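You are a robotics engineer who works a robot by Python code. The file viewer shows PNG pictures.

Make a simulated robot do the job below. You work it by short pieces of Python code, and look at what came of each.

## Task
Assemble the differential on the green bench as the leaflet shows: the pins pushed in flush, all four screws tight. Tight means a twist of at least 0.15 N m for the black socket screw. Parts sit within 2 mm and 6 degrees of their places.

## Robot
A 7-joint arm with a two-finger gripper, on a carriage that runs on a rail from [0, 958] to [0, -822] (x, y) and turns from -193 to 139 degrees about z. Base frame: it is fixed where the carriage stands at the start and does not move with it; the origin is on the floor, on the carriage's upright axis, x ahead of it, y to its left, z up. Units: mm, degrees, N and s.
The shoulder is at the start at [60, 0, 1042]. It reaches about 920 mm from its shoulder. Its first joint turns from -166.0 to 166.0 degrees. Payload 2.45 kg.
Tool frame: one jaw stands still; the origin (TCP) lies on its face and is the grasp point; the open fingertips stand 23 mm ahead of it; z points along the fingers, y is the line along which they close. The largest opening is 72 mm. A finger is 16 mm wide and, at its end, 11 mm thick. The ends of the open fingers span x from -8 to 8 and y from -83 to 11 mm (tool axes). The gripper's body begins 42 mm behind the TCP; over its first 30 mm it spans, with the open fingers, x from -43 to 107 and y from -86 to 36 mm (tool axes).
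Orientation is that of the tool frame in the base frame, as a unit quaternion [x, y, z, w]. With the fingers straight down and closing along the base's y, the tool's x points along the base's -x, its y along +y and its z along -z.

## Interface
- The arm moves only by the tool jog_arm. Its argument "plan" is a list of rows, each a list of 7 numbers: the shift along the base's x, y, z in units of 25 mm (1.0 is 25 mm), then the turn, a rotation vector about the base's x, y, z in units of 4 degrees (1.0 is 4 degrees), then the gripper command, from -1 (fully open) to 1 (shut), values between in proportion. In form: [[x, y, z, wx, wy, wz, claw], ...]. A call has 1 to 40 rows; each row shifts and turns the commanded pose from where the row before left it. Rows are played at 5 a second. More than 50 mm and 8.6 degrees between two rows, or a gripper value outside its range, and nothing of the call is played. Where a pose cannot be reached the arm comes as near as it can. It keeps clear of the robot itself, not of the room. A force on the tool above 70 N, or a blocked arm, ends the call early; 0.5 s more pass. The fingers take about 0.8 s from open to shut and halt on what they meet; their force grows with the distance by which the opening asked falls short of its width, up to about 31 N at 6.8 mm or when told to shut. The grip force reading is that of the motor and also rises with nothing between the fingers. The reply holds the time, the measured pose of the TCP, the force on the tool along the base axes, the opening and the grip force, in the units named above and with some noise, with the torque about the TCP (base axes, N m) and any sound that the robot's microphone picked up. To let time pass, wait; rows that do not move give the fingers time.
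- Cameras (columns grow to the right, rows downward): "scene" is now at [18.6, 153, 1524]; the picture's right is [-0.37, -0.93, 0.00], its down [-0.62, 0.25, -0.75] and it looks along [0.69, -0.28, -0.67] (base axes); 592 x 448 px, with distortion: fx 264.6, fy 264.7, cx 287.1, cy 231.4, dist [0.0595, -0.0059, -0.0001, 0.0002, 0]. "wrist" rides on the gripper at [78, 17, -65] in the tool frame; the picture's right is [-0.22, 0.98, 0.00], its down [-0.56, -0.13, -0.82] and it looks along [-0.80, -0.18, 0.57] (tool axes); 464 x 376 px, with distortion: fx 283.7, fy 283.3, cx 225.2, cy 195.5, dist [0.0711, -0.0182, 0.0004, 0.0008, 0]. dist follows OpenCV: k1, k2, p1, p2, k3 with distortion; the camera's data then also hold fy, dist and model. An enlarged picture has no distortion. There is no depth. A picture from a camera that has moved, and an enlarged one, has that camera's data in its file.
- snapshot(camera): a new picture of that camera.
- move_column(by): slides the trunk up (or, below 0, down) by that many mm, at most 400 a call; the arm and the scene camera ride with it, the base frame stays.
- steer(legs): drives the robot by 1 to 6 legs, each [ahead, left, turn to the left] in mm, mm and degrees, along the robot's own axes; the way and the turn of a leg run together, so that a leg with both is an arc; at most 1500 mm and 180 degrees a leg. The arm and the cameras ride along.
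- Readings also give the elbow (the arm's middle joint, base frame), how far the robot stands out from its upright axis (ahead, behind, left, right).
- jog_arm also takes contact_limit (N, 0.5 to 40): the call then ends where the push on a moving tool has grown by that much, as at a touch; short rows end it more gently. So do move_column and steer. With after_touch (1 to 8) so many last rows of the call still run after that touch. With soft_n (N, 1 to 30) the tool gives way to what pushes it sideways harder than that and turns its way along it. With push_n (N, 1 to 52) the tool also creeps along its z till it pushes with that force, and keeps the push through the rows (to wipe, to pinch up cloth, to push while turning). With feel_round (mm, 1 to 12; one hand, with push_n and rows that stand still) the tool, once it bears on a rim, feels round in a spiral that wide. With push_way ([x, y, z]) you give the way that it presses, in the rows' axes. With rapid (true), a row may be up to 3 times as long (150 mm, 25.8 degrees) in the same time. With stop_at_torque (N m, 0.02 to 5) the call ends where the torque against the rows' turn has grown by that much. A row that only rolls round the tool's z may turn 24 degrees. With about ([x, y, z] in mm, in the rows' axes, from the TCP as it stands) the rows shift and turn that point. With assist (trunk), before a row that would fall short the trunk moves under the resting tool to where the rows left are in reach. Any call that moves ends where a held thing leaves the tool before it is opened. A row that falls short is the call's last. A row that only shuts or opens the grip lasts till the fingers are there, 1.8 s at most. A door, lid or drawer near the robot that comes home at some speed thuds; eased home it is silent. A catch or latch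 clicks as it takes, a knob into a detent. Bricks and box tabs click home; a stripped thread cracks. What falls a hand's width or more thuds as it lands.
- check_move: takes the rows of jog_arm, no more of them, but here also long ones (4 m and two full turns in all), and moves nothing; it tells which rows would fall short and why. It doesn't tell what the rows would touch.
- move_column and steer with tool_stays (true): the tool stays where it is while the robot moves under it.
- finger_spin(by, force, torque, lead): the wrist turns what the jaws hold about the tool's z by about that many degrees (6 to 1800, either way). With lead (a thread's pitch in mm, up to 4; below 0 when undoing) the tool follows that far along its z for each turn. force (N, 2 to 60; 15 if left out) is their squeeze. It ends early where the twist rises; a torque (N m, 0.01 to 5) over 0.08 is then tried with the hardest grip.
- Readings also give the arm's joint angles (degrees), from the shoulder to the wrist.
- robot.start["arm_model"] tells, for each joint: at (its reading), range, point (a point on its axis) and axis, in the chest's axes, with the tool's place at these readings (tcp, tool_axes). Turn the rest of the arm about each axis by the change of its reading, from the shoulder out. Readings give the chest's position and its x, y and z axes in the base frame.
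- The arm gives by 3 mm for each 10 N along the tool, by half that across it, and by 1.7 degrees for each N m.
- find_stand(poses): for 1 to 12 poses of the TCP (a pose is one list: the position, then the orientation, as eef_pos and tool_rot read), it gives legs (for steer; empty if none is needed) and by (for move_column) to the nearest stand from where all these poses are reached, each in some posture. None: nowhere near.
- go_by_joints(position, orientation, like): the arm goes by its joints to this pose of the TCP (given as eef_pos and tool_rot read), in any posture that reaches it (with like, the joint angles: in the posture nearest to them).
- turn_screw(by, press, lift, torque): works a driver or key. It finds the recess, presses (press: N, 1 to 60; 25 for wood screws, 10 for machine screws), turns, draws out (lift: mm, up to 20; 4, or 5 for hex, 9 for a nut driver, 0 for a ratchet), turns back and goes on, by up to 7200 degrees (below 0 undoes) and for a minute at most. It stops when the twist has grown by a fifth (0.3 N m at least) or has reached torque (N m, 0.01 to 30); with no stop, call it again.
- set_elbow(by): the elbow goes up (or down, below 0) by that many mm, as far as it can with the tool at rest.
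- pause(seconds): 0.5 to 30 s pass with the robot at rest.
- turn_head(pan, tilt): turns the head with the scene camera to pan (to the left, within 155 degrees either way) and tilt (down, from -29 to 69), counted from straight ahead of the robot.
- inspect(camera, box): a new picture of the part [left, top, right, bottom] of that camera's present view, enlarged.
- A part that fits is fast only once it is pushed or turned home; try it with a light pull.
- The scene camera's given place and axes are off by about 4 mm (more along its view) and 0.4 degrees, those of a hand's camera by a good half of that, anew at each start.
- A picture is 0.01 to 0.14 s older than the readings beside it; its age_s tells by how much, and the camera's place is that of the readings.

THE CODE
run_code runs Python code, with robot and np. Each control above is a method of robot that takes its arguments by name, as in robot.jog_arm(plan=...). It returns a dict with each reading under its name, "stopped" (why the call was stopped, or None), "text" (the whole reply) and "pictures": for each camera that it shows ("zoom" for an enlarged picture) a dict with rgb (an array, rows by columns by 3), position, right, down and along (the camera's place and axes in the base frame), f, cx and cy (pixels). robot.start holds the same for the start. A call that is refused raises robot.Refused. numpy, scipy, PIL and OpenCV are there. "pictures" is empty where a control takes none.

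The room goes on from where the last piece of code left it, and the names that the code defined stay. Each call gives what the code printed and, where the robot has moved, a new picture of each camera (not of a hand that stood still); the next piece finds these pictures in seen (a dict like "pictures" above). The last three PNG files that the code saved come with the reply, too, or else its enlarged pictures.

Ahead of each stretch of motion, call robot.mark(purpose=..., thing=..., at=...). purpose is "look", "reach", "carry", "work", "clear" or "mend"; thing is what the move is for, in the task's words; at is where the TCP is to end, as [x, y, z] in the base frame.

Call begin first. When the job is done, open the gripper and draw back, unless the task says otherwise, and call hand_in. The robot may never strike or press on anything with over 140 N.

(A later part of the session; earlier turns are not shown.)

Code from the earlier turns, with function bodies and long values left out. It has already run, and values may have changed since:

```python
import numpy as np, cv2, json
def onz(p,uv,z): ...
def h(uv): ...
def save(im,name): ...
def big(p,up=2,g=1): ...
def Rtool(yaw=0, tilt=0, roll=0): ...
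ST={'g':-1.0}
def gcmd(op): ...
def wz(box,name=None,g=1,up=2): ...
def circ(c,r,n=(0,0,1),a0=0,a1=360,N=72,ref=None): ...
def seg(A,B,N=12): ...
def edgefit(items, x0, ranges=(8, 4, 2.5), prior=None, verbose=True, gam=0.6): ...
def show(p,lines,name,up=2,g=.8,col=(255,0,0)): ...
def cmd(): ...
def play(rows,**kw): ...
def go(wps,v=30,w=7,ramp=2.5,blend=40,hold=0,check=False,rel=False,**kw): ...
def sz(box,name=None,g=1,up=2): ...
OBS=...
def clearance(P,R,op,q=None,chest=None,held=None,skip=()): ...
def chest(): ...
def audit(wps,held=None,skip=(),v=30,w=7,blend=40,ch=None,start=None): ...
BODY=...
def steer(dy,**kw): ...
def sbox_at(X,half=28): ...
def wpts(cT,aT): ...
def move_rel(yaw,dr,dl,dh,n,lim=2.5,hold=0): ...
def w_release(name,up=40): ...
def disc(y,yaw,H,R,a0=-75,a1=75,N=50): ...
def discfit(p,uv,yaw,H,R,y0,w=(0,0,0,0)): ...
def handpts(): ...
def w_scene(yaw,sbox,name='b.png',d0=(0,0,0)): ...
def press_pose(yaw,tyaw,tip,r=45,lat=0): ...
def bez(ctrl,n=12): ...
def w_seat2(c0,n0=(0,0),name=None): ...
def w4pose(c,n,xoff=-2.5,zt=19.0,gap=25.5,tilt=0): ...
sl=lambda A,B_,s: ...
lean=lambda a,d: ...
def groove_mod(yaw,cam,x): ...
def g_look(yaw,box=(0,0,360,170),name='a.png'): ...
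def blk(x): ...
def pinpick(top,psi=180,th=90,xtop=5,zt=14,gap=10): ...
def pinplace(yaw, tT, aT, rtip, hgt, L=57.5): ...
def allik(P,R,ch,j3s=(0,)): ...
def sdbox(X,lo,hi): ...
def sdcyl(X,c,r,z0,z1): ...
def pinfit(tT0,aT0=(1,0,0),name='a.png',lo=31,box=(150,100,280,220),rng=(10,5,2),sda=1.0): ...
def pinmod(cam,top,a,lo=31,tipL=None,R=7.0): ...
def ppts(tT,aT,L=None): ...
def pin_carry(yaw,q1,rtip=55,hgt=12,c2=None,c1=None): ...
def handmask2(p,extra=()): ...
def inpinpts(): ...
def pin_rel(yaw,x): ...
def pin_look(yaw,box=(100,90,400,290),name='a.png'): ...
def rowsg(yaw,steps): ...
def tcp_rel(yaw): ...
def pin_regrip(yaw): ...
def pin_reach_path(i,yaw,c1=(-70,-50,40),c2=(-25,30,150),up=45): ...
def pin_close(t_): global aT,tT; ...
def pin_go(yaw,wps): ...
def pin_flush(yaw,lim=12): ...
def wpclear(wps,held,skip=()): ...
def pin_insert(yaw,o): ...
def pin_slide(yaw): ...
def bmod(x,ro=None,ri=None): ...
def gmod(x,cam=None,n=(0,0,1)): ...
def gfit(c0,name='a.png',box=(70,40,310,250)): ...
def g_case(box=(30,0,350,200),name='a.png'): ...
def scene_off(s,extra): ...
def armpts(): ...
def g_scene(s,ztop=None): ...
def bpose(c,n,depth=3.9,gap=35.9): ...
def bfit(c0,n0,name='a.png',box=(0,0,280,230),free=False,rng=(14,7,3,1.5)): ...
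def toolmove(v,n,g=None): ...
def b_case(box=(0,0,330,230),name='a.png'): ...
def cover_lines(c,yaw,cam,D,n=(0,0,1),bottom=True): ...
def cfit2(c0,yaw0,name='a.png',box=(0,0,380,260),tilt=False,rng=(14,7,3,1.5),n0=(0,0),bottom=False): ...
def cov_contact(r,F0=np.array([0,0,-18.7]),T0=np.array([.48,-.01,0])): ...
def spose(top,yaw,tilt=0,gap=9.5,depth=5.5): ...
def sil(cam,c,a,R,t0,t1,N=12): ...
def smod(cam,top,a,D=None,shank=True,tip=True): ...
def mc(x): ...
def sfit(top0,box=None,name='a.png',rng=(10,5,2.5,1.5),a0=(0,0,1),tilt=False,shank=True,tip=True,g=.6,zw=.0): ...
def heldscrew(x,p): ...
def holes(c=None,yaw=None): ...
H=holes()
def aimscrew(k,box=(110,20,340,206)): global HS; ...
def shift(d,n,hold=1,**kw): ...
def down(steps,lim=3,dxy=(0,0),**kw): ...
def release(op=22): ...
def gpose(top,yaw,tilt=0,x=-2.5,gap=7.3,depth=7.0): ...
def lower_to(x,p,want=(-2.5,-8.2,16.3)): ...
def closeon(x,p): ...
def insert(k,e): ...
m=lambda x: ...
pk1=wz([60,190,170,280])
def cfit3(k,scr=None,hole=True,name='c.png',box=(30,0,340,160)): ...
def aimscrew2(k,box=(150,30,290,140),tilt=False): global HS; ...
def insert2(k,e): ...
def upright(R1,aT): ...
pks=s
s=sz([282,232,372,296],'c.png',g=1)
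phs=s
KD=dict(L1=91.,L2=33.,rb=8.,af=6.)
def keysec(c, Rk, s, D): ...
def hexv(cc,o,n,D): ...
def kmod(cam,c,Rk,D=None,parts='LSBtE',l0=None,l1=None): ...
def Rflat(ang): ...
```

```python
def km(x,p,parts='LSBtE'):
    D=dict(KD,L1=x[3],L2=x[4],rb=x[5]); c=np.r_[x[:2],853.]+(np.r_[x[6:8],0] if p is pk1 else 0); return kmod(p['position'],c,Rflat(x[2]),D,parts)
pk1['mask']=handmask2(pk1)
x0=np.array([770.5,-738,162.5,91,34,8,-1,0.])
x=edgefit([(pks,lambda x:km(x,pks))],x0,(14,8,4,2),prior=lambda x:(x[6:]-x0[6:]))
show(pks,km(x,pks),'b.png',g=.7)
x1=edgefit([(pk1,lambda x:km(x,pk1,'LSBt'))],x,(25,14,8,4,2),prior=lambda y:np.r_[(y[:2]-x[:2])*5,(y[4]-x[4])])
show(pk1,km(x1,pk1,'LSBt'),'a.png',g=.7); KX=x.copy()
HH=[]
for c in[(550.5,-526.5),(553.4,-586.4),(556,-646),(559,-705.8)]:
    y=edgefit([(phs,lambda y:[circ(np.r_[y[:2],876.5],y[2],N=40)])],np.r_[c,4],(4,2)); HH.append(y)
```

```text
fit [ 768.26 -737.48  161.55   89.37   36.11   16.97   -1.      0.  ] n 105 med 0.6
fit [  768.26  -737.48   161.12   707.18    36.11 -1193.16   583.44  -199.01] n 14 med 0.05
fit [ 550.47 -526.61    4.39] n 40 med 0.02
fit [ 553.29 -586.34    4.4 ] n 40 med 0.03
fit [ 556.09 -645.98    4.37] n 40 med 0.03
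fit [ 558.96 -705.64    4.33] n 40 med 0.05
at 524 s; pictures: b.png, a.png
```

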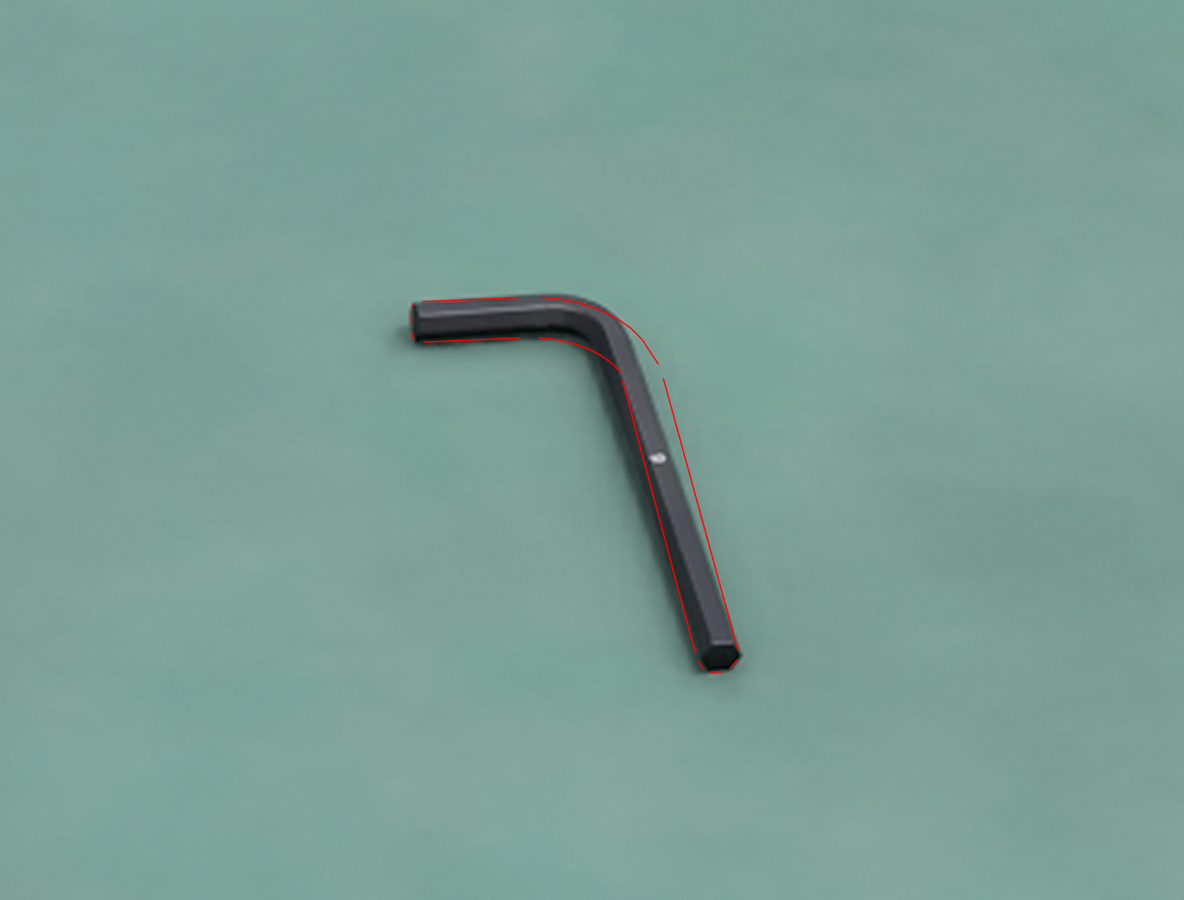

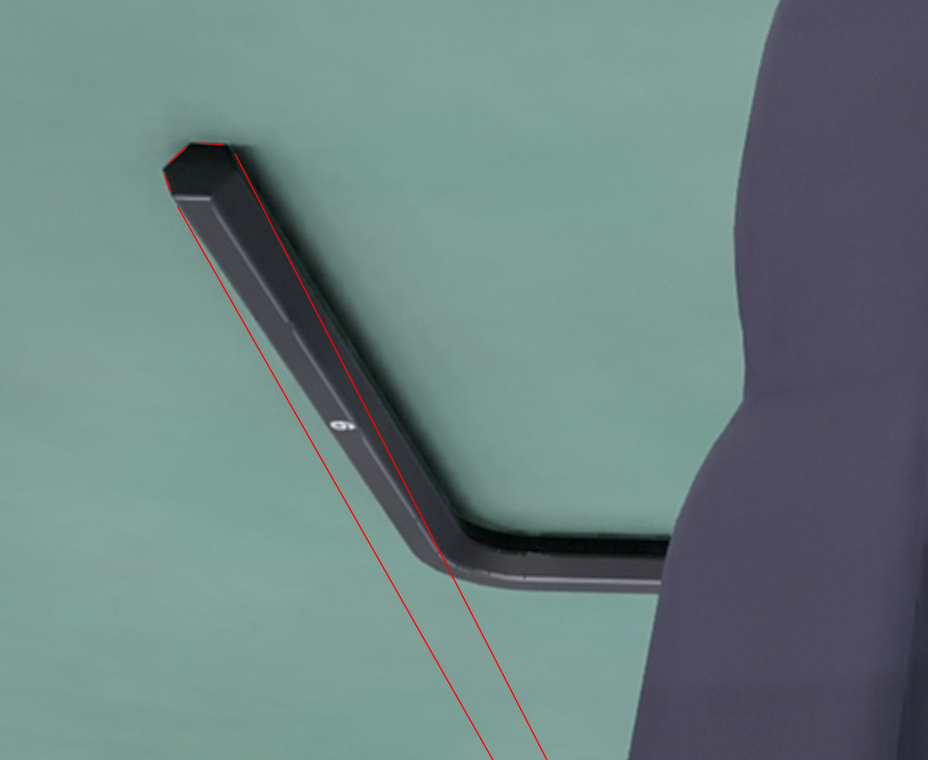

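```python
x0=np.array([770.,-733.5,164.5,89,31,9,-1,0.])
x=edgefit([(pks,lambda x:km(x,pks))],x0,(10,6,4,2),prior=lambda x:np.r_[(x[6:]-x0[6:]),(x[5]-9)*.3])
show(pks,km(x,pks),'b.png',g=.7)
x1=edgefit([(pk1,lambda x:km(x,pk1,'LSBt'))],x,(20,12,8,4,2),prior=lambda y:np.r_[(y[:2]-x[:2])*5,(y[4]-x[4]),(y[3]-x[3])*.5,(y[5]-x[5])*.5])
show(pk1,km(x1,pk1,'LSBt'),'a.png',g=.7); KX=x.copy()
```

```text
fit [ 770.61 -733.99  164.38   90.44   32.08    9.34   -1.      0.  ] n 121 med 0.26
fit [ 770.61 -733.99  164.19   90.44   32.08    9.34   -1.08    1.68] n 43 med 0.31
at 524 s; pictures: b.png, a.png
```

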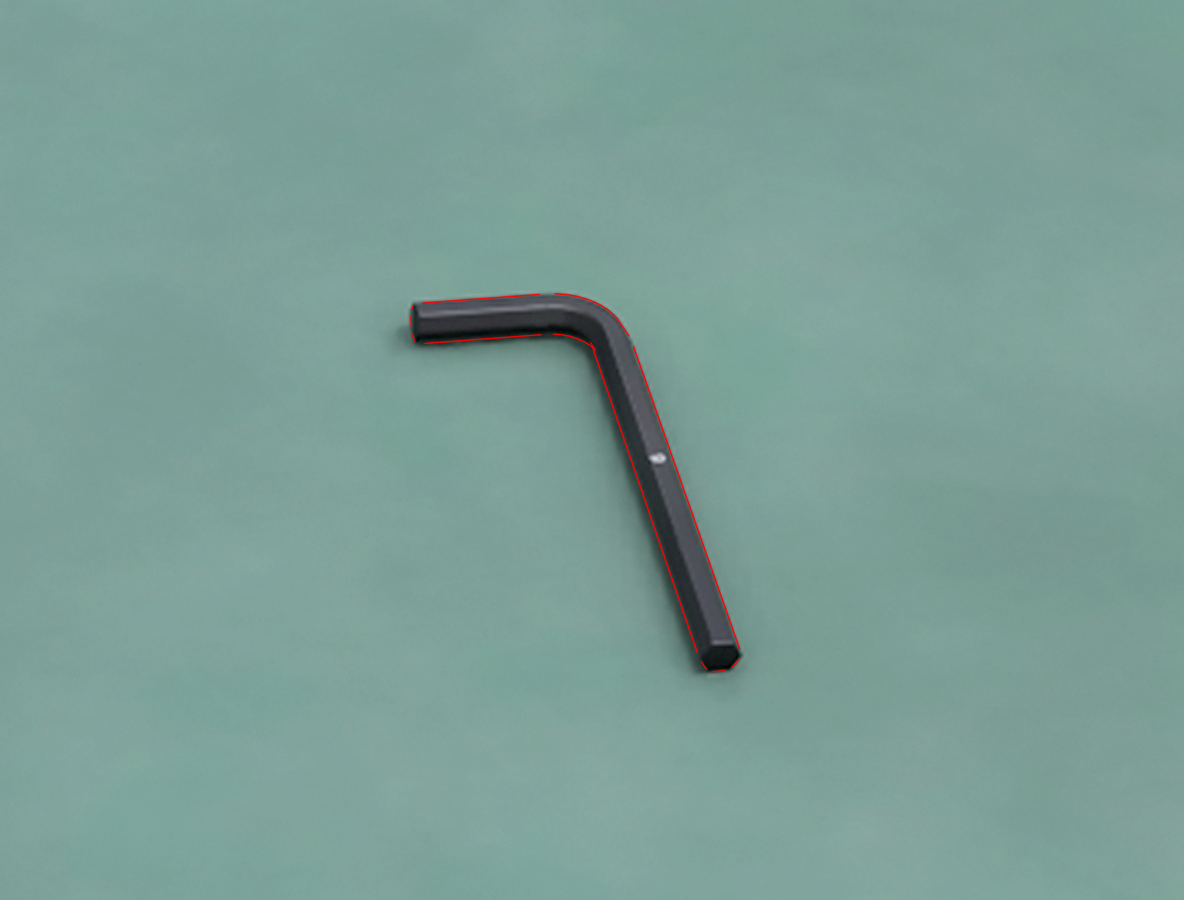

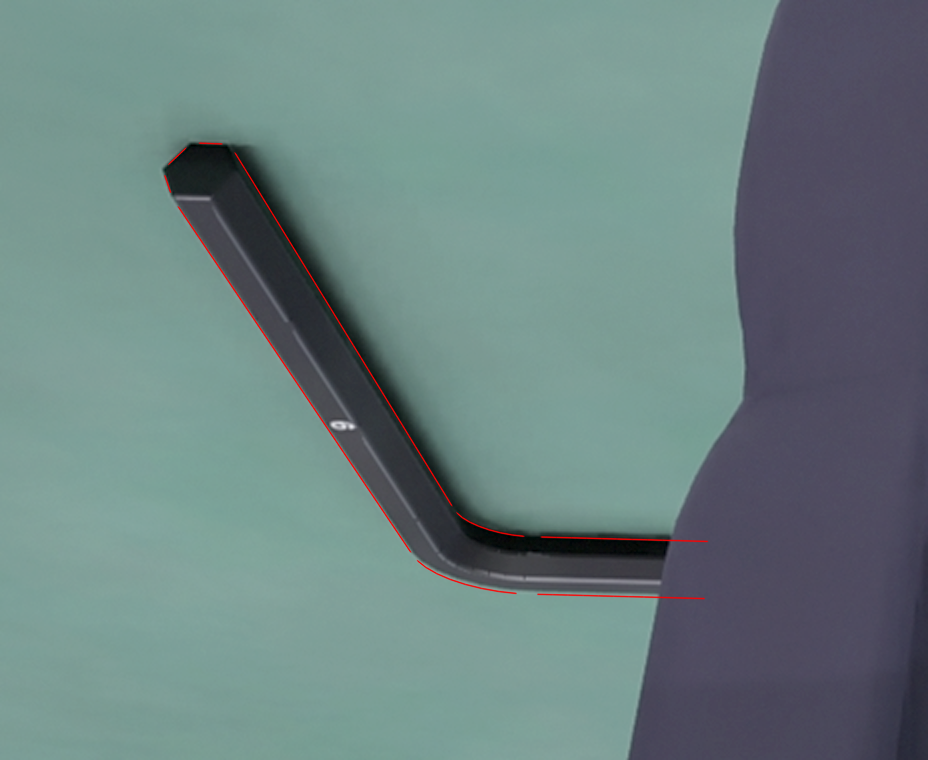

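```python
KD.update(L1=90.,L2=32.,rb=9.)
KC=np.array([769.7,-732.5,853.]); KA=164.3; Rk0=Rflat(KA)
R_k1=Rtool(KA); P_k1=KC+Rk0[:,0]*19+R_k1[:,1]*5; P_k1[2]=873.7
HOL=[np.array([h_[0]-.7,h_[1]+1.3,876.5]) for h_ in HH]
for cy in(-520,-600,-680):
    ch=np.array([0,cy,1050.1]); print('carriage',cy)
    print(' pick',allik(P_k1,R_k1,ch,(0,-35)))
    for hi in(0,3):
        for psi in(180,164):
            R2=Rtool(psi,90); P2=HOL[hi]+[0,0,48]-R2@np.array([0,-3.5,20.5]); print(' stand',hi,psi,allik(P2,R2,ch,(0,-35)))
        print(' regrip',hi,allik(HOL[hi]+[0,0,54],Rtool(-90),ch,(0,)))
```

```text
carriage -520
 pick [[17.0, 75.0, -0.0, 33.0, -155.0, -86.0, 23.0], [17.0, 75.0, 0.0, 33.0, -25.0, 86.0, 154.0], [9.0, 77.0, -35.0, 33.0, -118.0, -90.0, 15.0], [9.0, 77.0, -35.0, 33.0, 9.0, 90.0, 142.0]]
 stand 0 180 [[2.0, 56.0, 0.0, 143.0, 53.0, -141.0, -126.0], [2.0, 56.0, -0.0, 143.0, 124.0, 141.0, -55.0], [-30.0, 65.0, -35.0, 143.0, 62.0, -135.0, -94.0], [-30.0, 66.0, -35.0, 143.0, 142.0, 135.0, -14.0]]
 stand 0 164 [[-9.0, 56.0, -0.0, 141.0, 76.0, -134.0, -123.0], [-10.0, 56.0, -1.0, 141.0, 157.0, 133.0, -41.0], [-41.0, 65.0, -35.0, 141.0, 67.0, -107.0, -109.0], [-41.0, 65.0, -35.0, 141.0, 179.0, 107.0, 4.0]]
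 regrip 0 [[0.0, 36.0, -0.0, 108.0, -169.0, -41.0, -80.0], [1.0, 36.0, 1.0, 108.0, -11.0, 41.0, 79.0]]
 stand 3 180 [[33.0, 55.0, 0.0, 132.0, 7.0, -119.0, -144.0], [33.0, 55.0, 0.0, 132.0, 107.0, 118.0, -44.0], [3.0, 63.0, -34.0, 132.0, 37.0, -143.0, -99.0], [3.0, 63.0, -35.0, 132.0, 105.0, 143.0, -31.0]]
 stand 3 164 [[24.0, 55.0, 0.0, 136.0, 37.0, -126.0, -137.0], [23.0, 55.0, -0.0, 136.0, 128.0, 126.0, -46.0], [-7.0, 64.0, -35.0, 136.0, 50.0, -127.0, -103.0], [-7.0, 64.0, -35.0, 136.0, 140.0, 127.0, -13.0]]
 regrip 3 [[20.0, 40.0, -0.0, 99.0, -168.0, -47.0, -98.0], [21.0, 40.0, 1.0, 99.0, -13.0, 47.0, 58.0]]
carriage -600
 pick [[11.0, 69.0, -0.0, 46.0, -158.0, -76.0, 26.0], [11.0, 69.0, 0.0, 46.0, -22.0, 76.0, 163.0], [-1.0, 73.0, -35.0, 46.0, -121.0, -82.0, 14.0], [-1.0, 73.0, -35.0, 46.0, 12.0, 82.0, 147.0]]
 stand 0 180 [[-14.0, 56.0, -0.0, 142.0, 66.0, -137.0, -124.0], [-14.0, 56.0, -1.0, 142.0, 143.0, 136.0, -46.0], [-45.0, 65.0, -35.0, 142.0, 64.0, -117.0, -103.0], [-46.0, 65.0, -35.0, 142.0, 165.0, 117.0, -2.0]]
 stand 0 164 [[-24.0, 55.0, -0.0, 138.0, 83.0, -124.0, -128.0], [-24.0, 55.0, -1.0, 137.0, 177.0, 124.0, -34.0], [-54.0, 64.0, -35.0, 138.0, 72.0, -92.0, -120.0], [-54.0, 64.0, -35.0, 137.0, -163.0, 92.0, 6.0]]
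 regrip 0 [[-9.0, 37.0, -0.0, 107.0, -169.0, -42.0, -71.0], [-8.0, 37.0, 1.0, 107.0, -11.0, 42.0, 88.0]]
 stand 3 180 [[20.0, 56.0, 0.0, 138.0, 26.0, -129.0, -138.0], [20.0, 56.0, 0.0, 138.0, 113.0, 129.0, -52.0], [-10.0, 64.0, -34.0, 138.0, 51.0, -144.0, -94.0], [-11.0, 64.0, -35.0, 138.0, 117.0, 144.0, -28.0]]
 stand 3 164 [[10.0, 56.0, 0.0, 140.0, 56.0, -133.0, -129.0], [9.0, 56.0, -0.0, 140.0, 137.0, 133.0, -47.0], [-21.0, 64.0, -35.0, 140.0, 59.0, -121.0, -103.0], [-22.0, 65.0, -35.0, 140.0, 156.0, 121.0, -6.0]]
 regrip 3 [[12.0, 38.0, -0.0, 104.0, -168.0, -44.0, -91.0], [12.0, 38.0, 1.0, 104.0, -12.0, 44.0, 67.0]]
carriage -680
 pick [[4.0, 67.0, -0.0, 51.0, -159.0, -73.0, 31.0], [4.0, 67.0, 0.0, 51.0, -21.0, 73.0, 171.0], [-9.0, 71.0, -35.0, 51.0, -121.0, -79.0, 17.0], [-8.0, 71.0, -35.0, 51.0, 13.0, 79.0, 153.0]]
 stand 0 180 [[-28.0, 55.0, -0.0, 137.0, 72.0, -125.0, -130.0], [-28.0, 55.0, -1.0, 137.0, 164.0, 125.0, -38.0], [-58.0, 64.0, -35.0, 137.0, 65.0, -100.0, -115.0], [-59.0, 64.0, -35.0, 137.0, -176.0, 100.0, 4.0]]
 stand 0 164 [[-35.0, 55.0, -0.0, 131.0, 89.0, -115.0, -137.0], [-36.0, 55.0, -1.0, 131.0, -166.0, 114.0, -33.0], [-65.0, 63.0, -35.0, 131.0, 79.0, -80.0, -134.0], [-65.0, 64.0, -35.0, 131.0, -147.0, 80.0, 1.0]]
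 regrip 0 [[-18.0, 39.0, -0.0, 103.0, -168.0, -44.0, -61.0], [-17.0, 39.0, 1.0, 103.0, -12.0, 44.0, 97.0]]
 stand 3 180 [[6.0, 56.0, 0.0, 141.0, 46.0, -137.0, -130.0], [5.0, 56.0, -0.0, 141.0, 123.0, 137.0, -53.0], [-26.0, 65.0, -35.0, 141.0, 59.0, -135.0, -95.0], [-26.0, 65.0, -35.0, 141.0, 138.0, 135.0, -16.0]]
 stand 3 164 [[-5.0, 56.0, -0.0, 140.0, 71.0, -133.0, -125.0], [-6.0, 56.0, -1.0, 140.0, 154.0, 132.0, -42.0], [-37.0, 65.0, -35.0, 140.0, 65.0, -109.0, -108.0], [-37.0, 65.0, -35.0, 140.0, 175.0, 109.0, 2.0]]
 regrip 3 [[3.0, 37.0, -0.0, 106.0, -169.0, -42.0, -82.0], [3.0, 37.0, 1.0, 106.0, -12.0, 42.0, 77.0]]
at 524 s; pictures: none, as the robot has not moved
```

```python
for cy in(-600,):
    ch=np.array([0,cy,1050.1])
    for hi in(3,):
        for psi in(100,120,140,200,220,240,260,280):
            R2=Rtool(psi,90); P2=HOL[hi]+[0,0,48]-R2@np.array([0,-3.5,20.5]); L=[q for q in allik(P2,R2,ch,(0,-35,35)) if q[5]>0]
            print(' stand',hi,psi,L,clearance(P2,R2,7,L[0],ch) if L else '')
s=sz([230,130,520,350],'a.png',g=1)
```

```text
stand 3 100 [[-12.0, 58.0, -1.0, 110.0, -123.0, 109.0, -47.0], [-37.0, 65.0, -35.0, 110.0, -92.0, 73.0, -37.0], [12.0, 64.0, 32.0, 110.0, -172.0, 159.0, -84.0], [13.0, 65.0, 34.0, 110.0, -178.0, 164.0, -89.0], [14.0, 65.0, 35.0, 110.0, 177.0, 168.0, -94.0]] {'finger': ('holder', 39.0), 'body': ('holder', 4.0), 'wrist': ('holder', -19.0), 'arm': ('holder', -15.8)}
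 stand 3 120 [[-10.0, 56.0, -0.0, 123.0, -145.0, 109.0, -36.0], [-38.0, 64.0, -35.0, 123.0, -121.0, 70.0, -12.0], [19.0, 64.0, 35.0, 123.0, 163.0, 162.0, -88.0], [16.0, 62.0, 33.0, 123.0, 172.0, 155.0, -79.0], [18.0, 63.0, 34.0, 123.0, 167.0, 158.0, -84.0]] {'finger': ('holder', 39.0), 'body': ('holder', 4.0), 'wrist': ('holder', -16.4), 'arm': ('holder', -15.3)}
 stand 3 140 [[-4.0, 55.0, -1.0, 134.0, -176.0, 118.0, -33.0], [-34.0, 64.0, -35.0, 134.0, -156.0, 86.0, 4.0], [25.0, 63.0, 33.0, 134.0, 145.0, 155.0, -85.0], [26.0, 64.0, 35.0, 134.0, 141.0, 158.0, -89.0]] {'finger': ('holder', 39.0), 'body': ('holder', 4.0), 'wrist': ('holder', 5.4), 'arm': ('holder', 22.0)}
 stand 3 200 [[30.0, 55.0, 0.0, 131.0, 92.0, 115.0, -43.0], [2.0, 62.0, -33.0, 131.0, 77.0, 155.0, -48.0], [-29.0, 116.0, -84.0, 131.0, 122.0, 179.0, 16.0], [60.0, 64.0, 35.0, 131.0, 103.0, 81.0, -48.0]] {'finger': ('holder', 39.0), 'body': ('holder', 4.0), 'wrist': ('holder', 23.2), 'arm': ('bench', 46.6)}
 stand 3 220 [[35.0, 56.0, 0.0, 120.0, 71.0, 108.0, -31.0], [8.0, 63.0, -34.0, 120.0, 52.0, 157.0, -53.0], [7.0, 64.0, -35.0, 120.0, 49.0, 160.0, -55.0], [62.0, 64.0, 35.0, 120.0, 76.0, 69.0, -21.0]] {'finger': ('holder', 39.0), 'body': ('holder', 4.6), 'wrist': ('bench', 20.2), 'arm': ('bench', 25.7)}
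 stand 3 240 [[35.0, 59.0, 0.0, 106.0, 49.0, 111.0, -21.0], [10.0, 66.0, -35.0, 106.0, 21.0, 171.0, -64.0], [11.0, 65.0, -34.0, 106.0, 25.0, 166.0, -59.0], [12.0, 65.0, -32.0, 106.0, 29.0, 162.0, -56.0], [60.0, 66.0, 35.0, 106.0, 46.0, 75.0, 1.0]] {'finger': ('holder', 39.0), 'body': ('holder', 21.2), 'wrist': ('bench', 14.7), 'arm': ('bench', 17.2)}
 stand 3 260 [[33.0, 63.0, 0.0, 91.0, 26.0, 124.0, -19.0], [15.0, 67.0, -28.0, 91.0, -5.0, 179.0, -70.0], [15.0, 67.0, -28.0, 91.0, -1.0, 175.0, -66.0], [55.0, 70.0, 35.0, 91.0, 20.0, 93.0, 10.0]] {'finger': ('holder', 39.0), 'body': ('holder', 29.5), 'wrist': ('bench', 24.6), 'arm': ('bench', 30.3)}
 stand 3 280 [[29.0, 69.0, -0.0, 75.0, -3.0, 147.0, -30.0], [22.0, 70.0, -14.0, 75.0, -25.0, 180.0, -65.0], [48.0, 74.0, 35.0, 75.0, -5.0, 118.0, 6.0]] {'finger': ('holder', 39.0), 'body': ('bench', 31.5), 'wrist': ('bench', 24.5), 'arm': ('bench', 22.9)}
at 524 s; pictures: a.png
```

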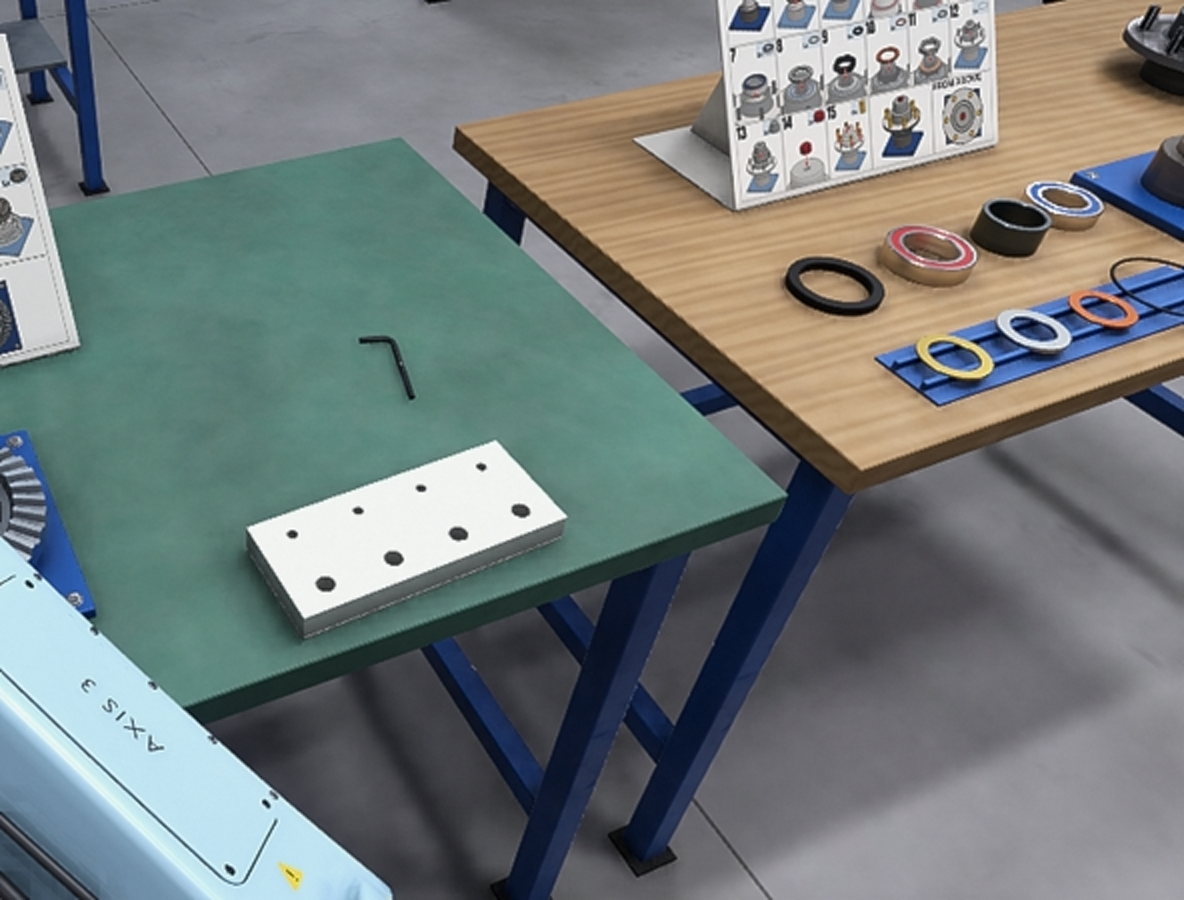

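```python
print(onz(s,h((785,495)),850),onz(s,h((400,138)),850),onz(s,h((860,470)),850))
OBS['hC']=lambda X:sdcyl(X,H['C'],6.4,967,981)
play(release(20))
P,R=cmd(); Pa=P+[0,0,15]; Pe=P+[8,-25,55]
wps=[(Pa,R),(P+[3,-6,38],sl(R,Rtool(-75,0),.4),gcmd(22)),(Pe,sl(R,Rtool(-75,0),1))]
print([clearance(w[0],w[1],22) for w in wps])
go(wps,v=18,w=7,blend=10,ramp=2)
R_k1=Rtool(KA,-5); print(R_k1[:,2])
robot.mark(purpose='reach',thing='hex key',at=[float(a) for a in P_k1])
steer(-222)
s=sz(sbox_at(np.array([735,-715,853]),26)); pks=s
x=edgefit([(pks,lambda x:km(x,pks))],KX,(14,8,4,2),prior=lambda x:np.r_[(x[6:]-KX[6:]),(x[5]-9)*.5]); show(pks,km(x,pks),'b.png',g=.7)
```

```text
[ 452.56 -945.75  850.  ] [1141.47 -942.45  850.  ] [  451.41 -1028.15   850.  ]
t 525.0 P [ 704.82 -286.37  998.29] meas-cmd [-1.21  0.44  0.1 ] [-0.4   0.12 -0.17] F [0.6, -0.1, 0.2] T [0.04, 0.03, 0.01] op 19.9 gf 0.1 q [-39.4, 62.0, -58.7, 64.7, 17.6, 82.2, 23.9] stop None []
[{'finger': ('hC', 8.3), 'body': ('cover', 43.2), 'wrist': ('cover', 83.9)}, {'finger': ('cover', 27.1), 'body': ('cover', 68.6), 'wrist': ('cover', 110.1)}, {'finger': ('cover', 44.3), 'body': ('cover', 91.9), 'wrist': ('cover', 134.7)}]
t 526.7 P [ 712.93 -311.93 1053.64] meas-cmd [-0.84 -0.35  0.51] [ 0.06  0.16 -0.3 ] F [-0.2, 0.3, 0.3] T [0.01, 0.01, 0.0] op 21.7 gf 0.0 q [-29.8, 59.7, -56.7, 53.5, 14.2, 103.3, 30.4] stop None []
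[-0.08  0.02 -1.  ]
t 528.6 P [ 712.58 -528.02 1053.13] meas-cmd [-0.9   5.68 -0.17] [ 0.03  0.11 -0.13] F [0.5, -0.6, -0.8] T [0.01, -0.01, -0.02] op 21.7 gf 0.1 q [-29.8, 59.7, -56.8, 53.6, 14.3, 103.1, 30.3] stop None []
[0.7, -635.5, 0.0] [0.9, -634.3, 1049.7]
fit [ 769.96 -735.2   164.25   89.31   32.48   12.44   -1.      0.  ] n 116 med 0.31
at 529 s; pictures: scene, wrist, b.png
```

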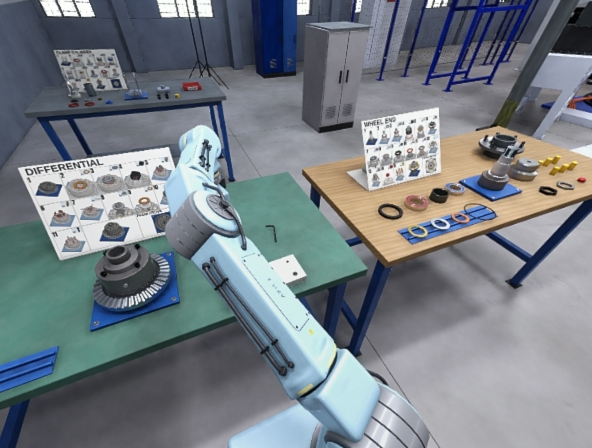

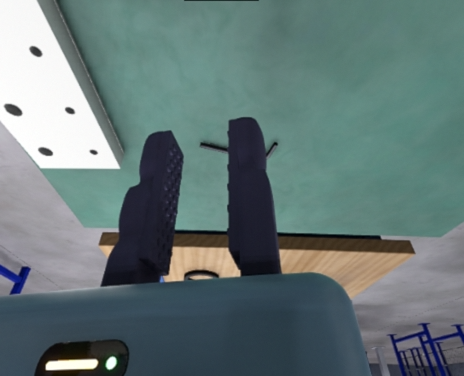

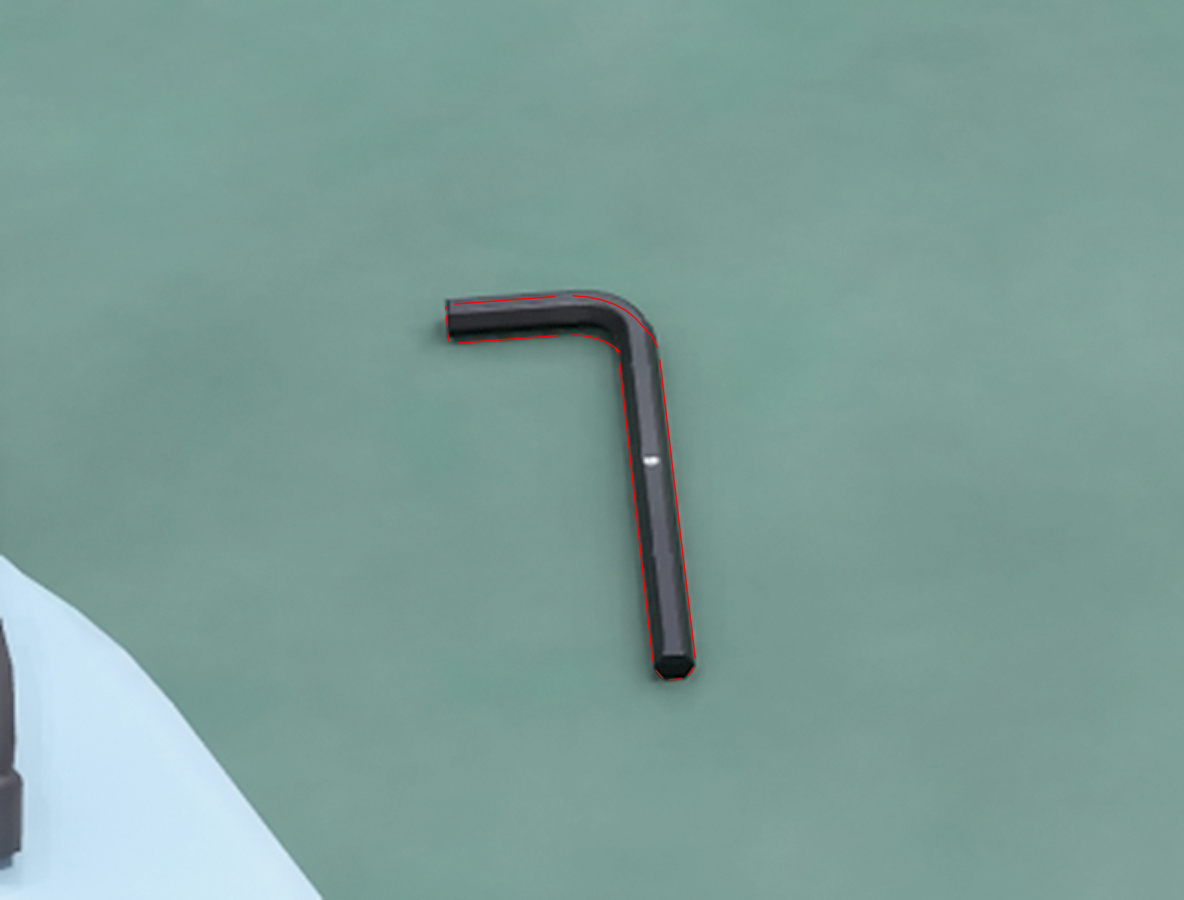

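```python
s=sz(sbox_at(np.array([660,-252,970]),34),'c.png',g=.7)
kp=KC+Rk0[:,0]*19.5
P_k1=kp-R_k1@np.array([0,-7,21.]); print(P_k1)
Ph=P_k1+[0,0,15]; P,R=cmd()
B=bez([P,P+[5,-100,0],Ph+[0,0,100],Ph],16)
wps=[(b,Rtool(-75+(-195.7+75)*min(1,(i+1)/14),-5*min(1,(i+1)/14)),gcmd(18)) for i,b in enumerate(B)]
audit(wps,v=28,w=8.4,blend=12)
```

```text
[ 750.8  -734.46  873.92]
19 rows; maxstep [2. 2. 0. 2. 2. 1. 8.] ikerr 0.0 minJ6 101.0 end [ -6.  79. -57.  39.  24. 101. 138.] 
 {'finger': ('bench', 15.3, 18), 'body': ('bench', 78.9, 18), 'wrist': ('bench', 118.4, 18), 'arm': ('holder', 153.2, 18)}
every row is in reach
at 529 s; pictures: scene, wrist, c.png
```

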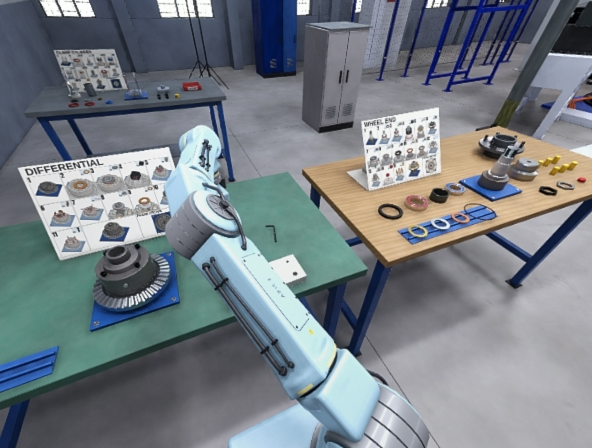

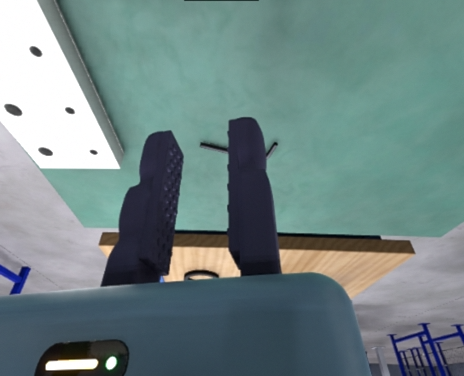

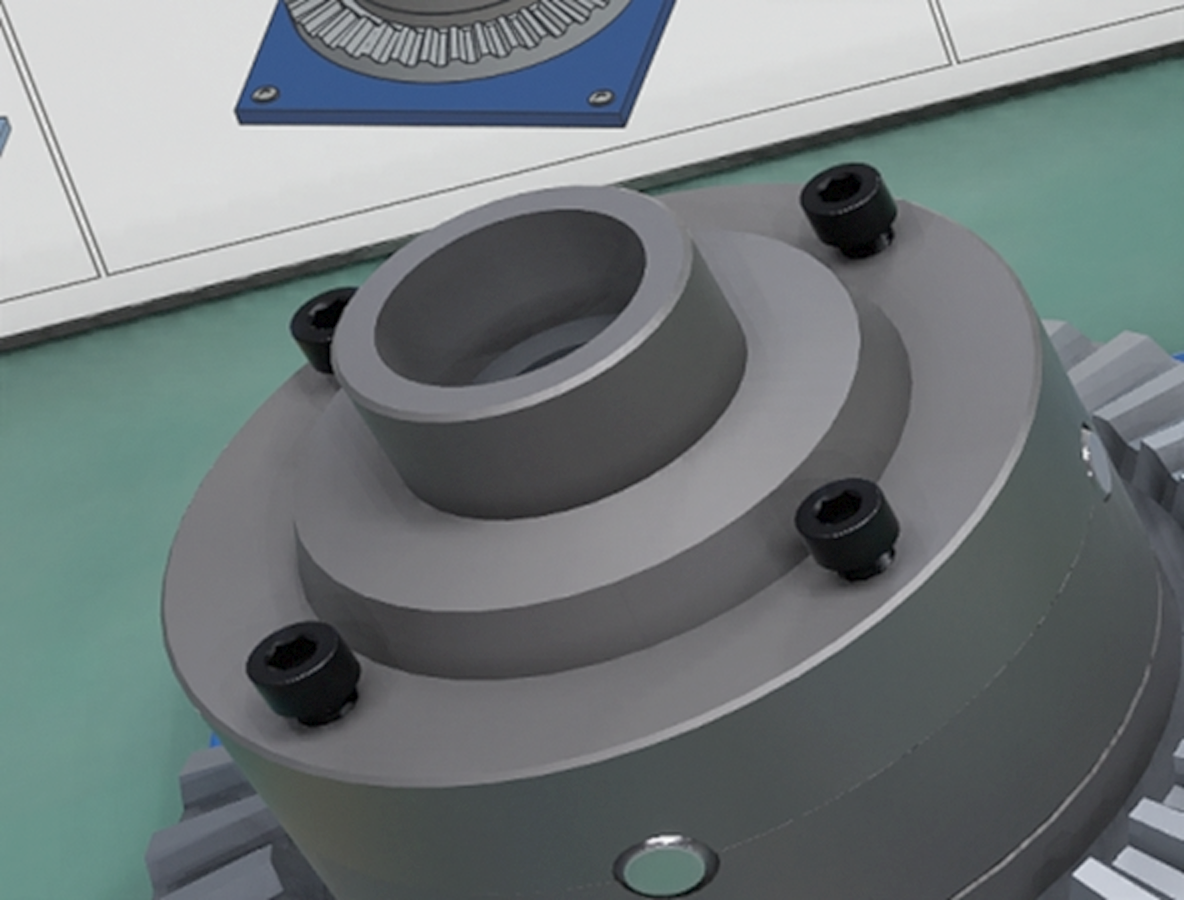

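```python
go(wps,v=28,w=8.4,blend=12,ramp=3,hold=1)
p=wz([130,50,310,196]); p['mask']=handmask2(p)
def kflat(x,p,parts='LSBtE'): return kmod(p['position'],x[:3],Rflat(x[3]),KD,parts)
x=edgefit([(p,lambda x:kflat(x,p))],np.r_[KC,KA],(25,14,8,4,2),prior=lambda x:(x[2]-853)*2); show(p,kflat(x,p),'a.png',g=.6)
print('corner in tool',p['R'].T@(x[:3]-p['P']),'u',p['R'].T@Rflat(x[3])[:,0])
```

```text
t 533.4 P [ 752.2  -732.8   889.96] meas-cmd [1.75 2.07 1.3 ] [ 0.03 -0.1   0.11] F [0.0, -0.1, 0.6] T [0.01, -0.02, 0.0] op 18.2 gf 0.1 q [-8.8, 84.5, -77.8, 39.0, 39.6, 111.4, 130.2] stop None []
fit [ 768.88 -734.57  848.81  164.44] n 59 med 0.32
corner in tool [20.   -2.74 39.59] u [-1.    0.    0.09]
at 533 s; pictures: scene, wrist, a.png
```

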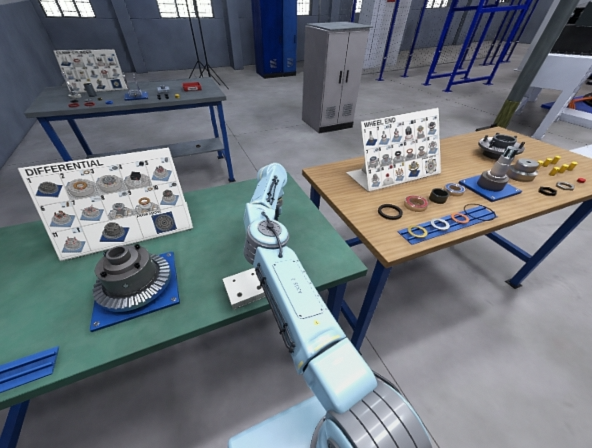

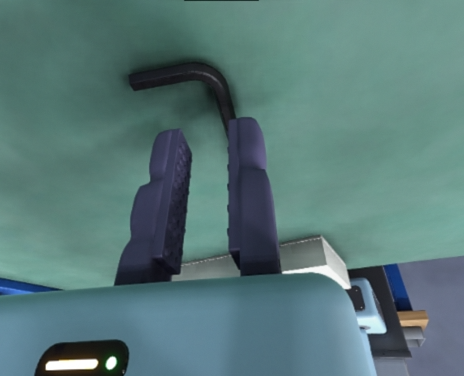

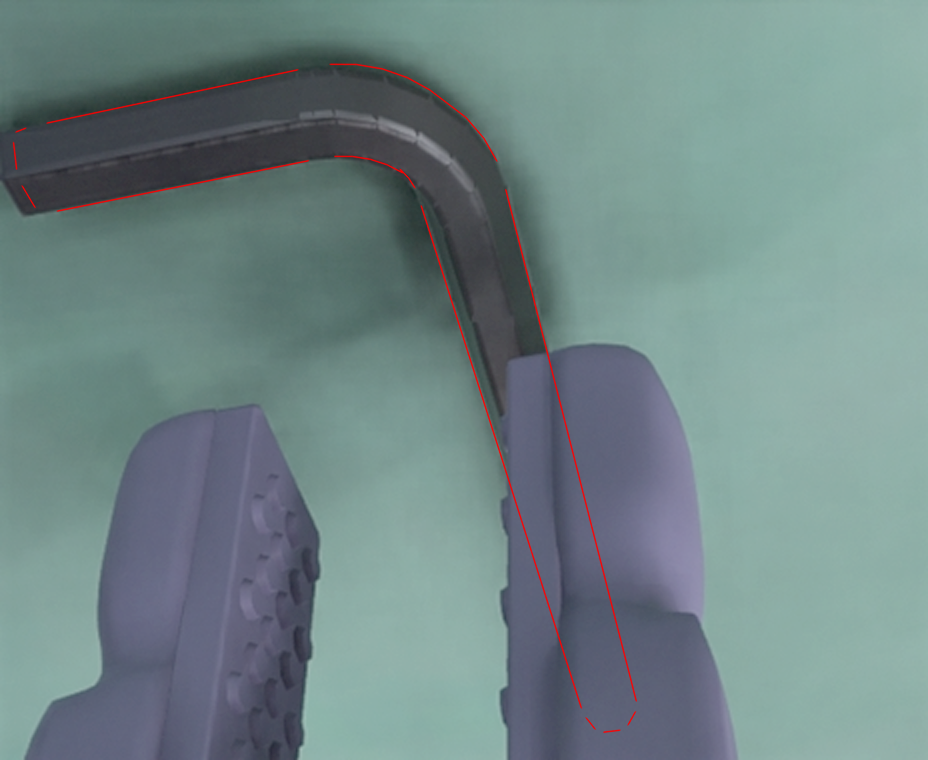

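```python
def kfit(x0,box=(110,40,280,178),zw=20,rng=(16,10,6,3,2)):
    p=wz(box); p['mask']=handmask2(p)
    def m(x): return kmod(p['position'],x[:3],Rflat(x[3]),dict(KD,L2=x[4],rb=x[5]),'LSBE',l1=40)
    x=edgefit([(p,m)],np.r_[x0[:4],KD['L2'],KD['rb']],rng,prior=lambda x:np.r_[(x[2]-x0[2])*zw,(x[3]-KA)*2,(x[4]-KD['L2'])*.5,(x[5]-KD['rb'])*.5]); show(p,m(x),'a.png',g=.6)
    print('corner in tool',p['R'].T@(x[:3]-p['P']),'u',p['R'].T@Rflat(x[3])[:,0]); return x,p
x,p=kfit(np.array([772,-734.5,853,KA]))
```

```text
fit [ 771.88 -736.18  853.    165.01   31.71    8.78] n 88 med 0.6
corner in tool [22.95 -2.   35.13] u [-1.    0.01  0.09]
at 533 s; pictures: a.png
```

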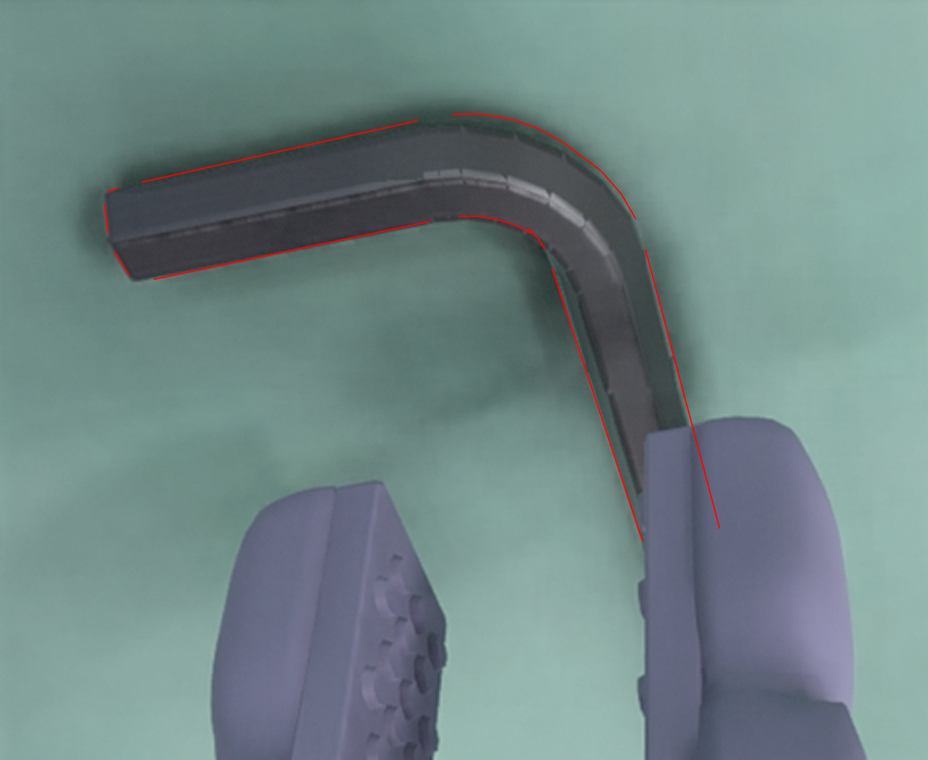

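```python
P,R=cmd(); d=R@np.array([.4,3.0,0]); d[2]=-8
shift(d,3)
x,p=kfit(x,zw=.5)
```

```text
t 534.6 P [ 750.72 -735.63  881.46] meas-cmd [0.11 1.9  0.43] [-0.02 -0.08  0.1 ] F [-0.2, 0.0, -0.4] T [0.0, 0.02, 0.02] op 18.2 gf 0.1 q [-8.8, 85.8, -80.3, 39.3, 42.0, 112.1, 129.1] stop None []
fit [ 765.4  -732.59  844.05  164.31   35.55   11.54] n 85 med 0.24
corner in tool [16.48 -6.86 36.13] u [-1.   -0.    0.09]
at 535 s; pictures: scene, wrist, a.png
```

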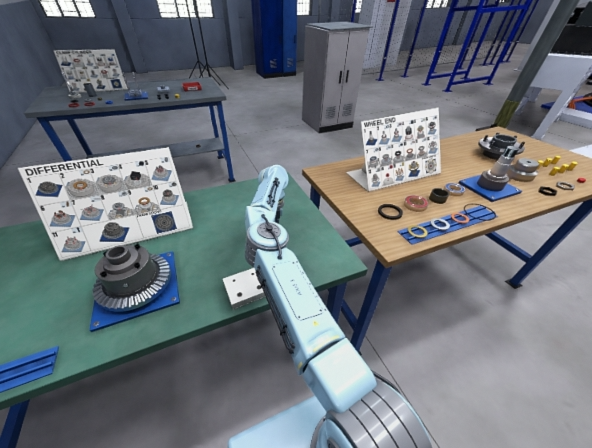

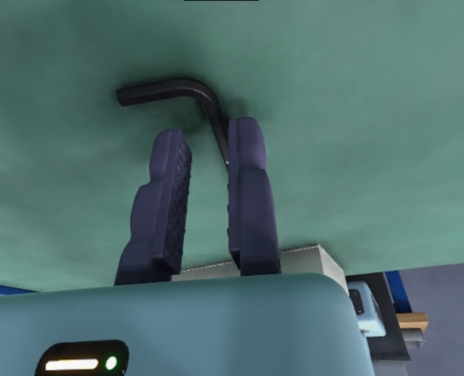

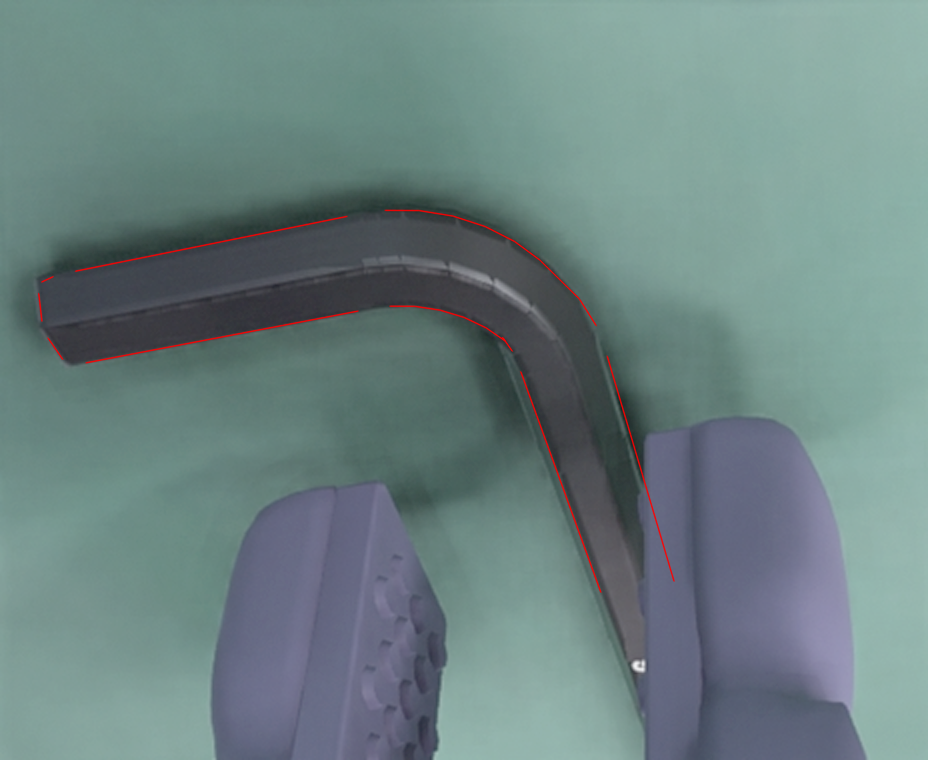

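```python
x,p=kfit(np.array([771.3,-735.5,852.6,KA]),zw=20)
```

```text
fit [ 772.52 -735.58  852.6   166.33   31.02   10.48] n 86 med 0.5
corner in tool [23.38 -5.89 26.96] u [-1.    0.03  0.09]
at 535 s; pictures: a.png
```

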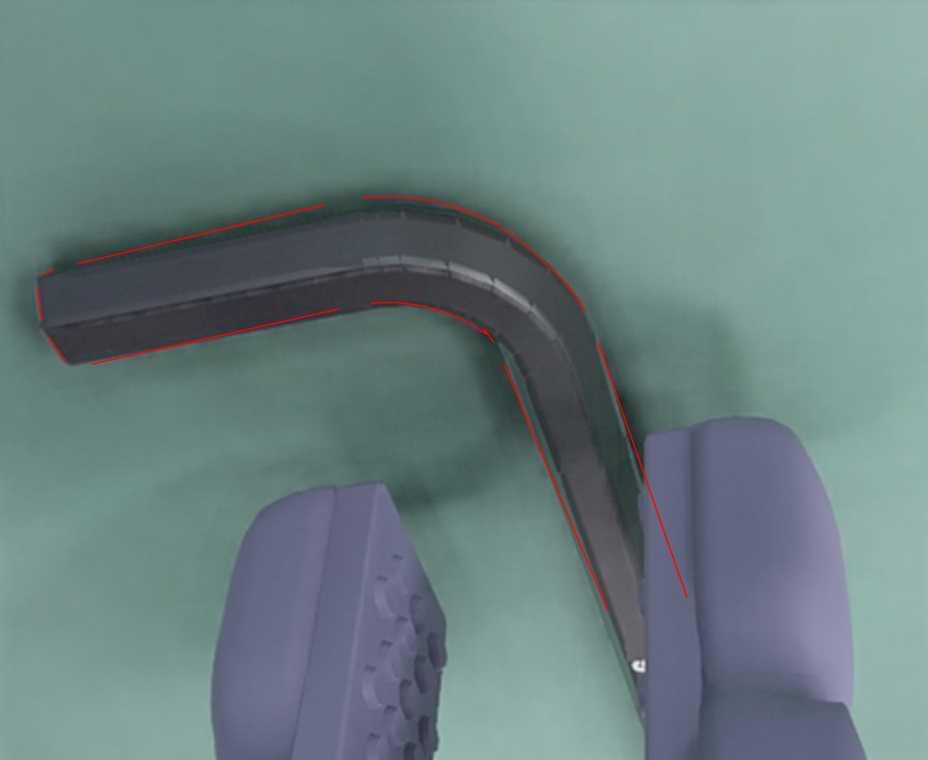

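```python
P,R=cmd(); ex=R[:,0].copy(); ex[2]=0
rows=[list(np.r_[ex[:2]*.7,-2.5]/25)+[0,0,0,ST['g']]]*2+[[0,0,-.7/25,0,0,0,ST['g']]]*9
play(rows,contact_limit=2.5)
x,p=kfit(np.array([771.3,-735.5,852.6,KA]),zw=20,box=(100,50,280,196))
```

```text
t 537.1 P [ 752.97 -736.75  873.32] meas-cmd [0.98 0.48 3.44] [-0.03 -0.05  0.08] F [0.4, 0.6, 0.0] T [0.03, 0.0, 0.03] op 18.2 gf 0.1 q [-8.4, 86.5, -80.0, 38.7, 42.6, 111.2, 129.8] stop stopped in row 10: the force on the tool changed by as much as was asked; the commanded pose now lies on the row's line, as far along as the tool got []
Traceback (most recent call last):
  File "code266", line 5, in <module>
    x,p=kfit(np.array([771.3,-735.5,852.6,KA]),zw=20,box=(100,50,280,196))
        ~~~~^^^^^^^^^^^^^^^^^^^^^^^^^^^^^^^^^^^^^^^^^^^^^^^^^^^^^^^^^^^^^^
  File "code263", line 5, in kfit
    x=edgefit([(p,m)],np.r_[x0[:4],KD['L2'],KD['rb']],rng,prior=lambda x:np.r_[(x[2]-x0[2])*zw,(x[3]-KA)*2,(x[4]-KD['L2'])*.5,(x[5]-KD['rb'])*.5]); show(p,m(x),'a.png',g=.6)
  File "code17", line 28, in edgefit
    o=least_squares(f,x,loss='cauchy',f_scale=.8); x=o.x
ValueError: could not broadcast input array from shape (112,) into shape (116,)
at 537 s; pictures: scene, wrist, 1198_zoom.png
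```

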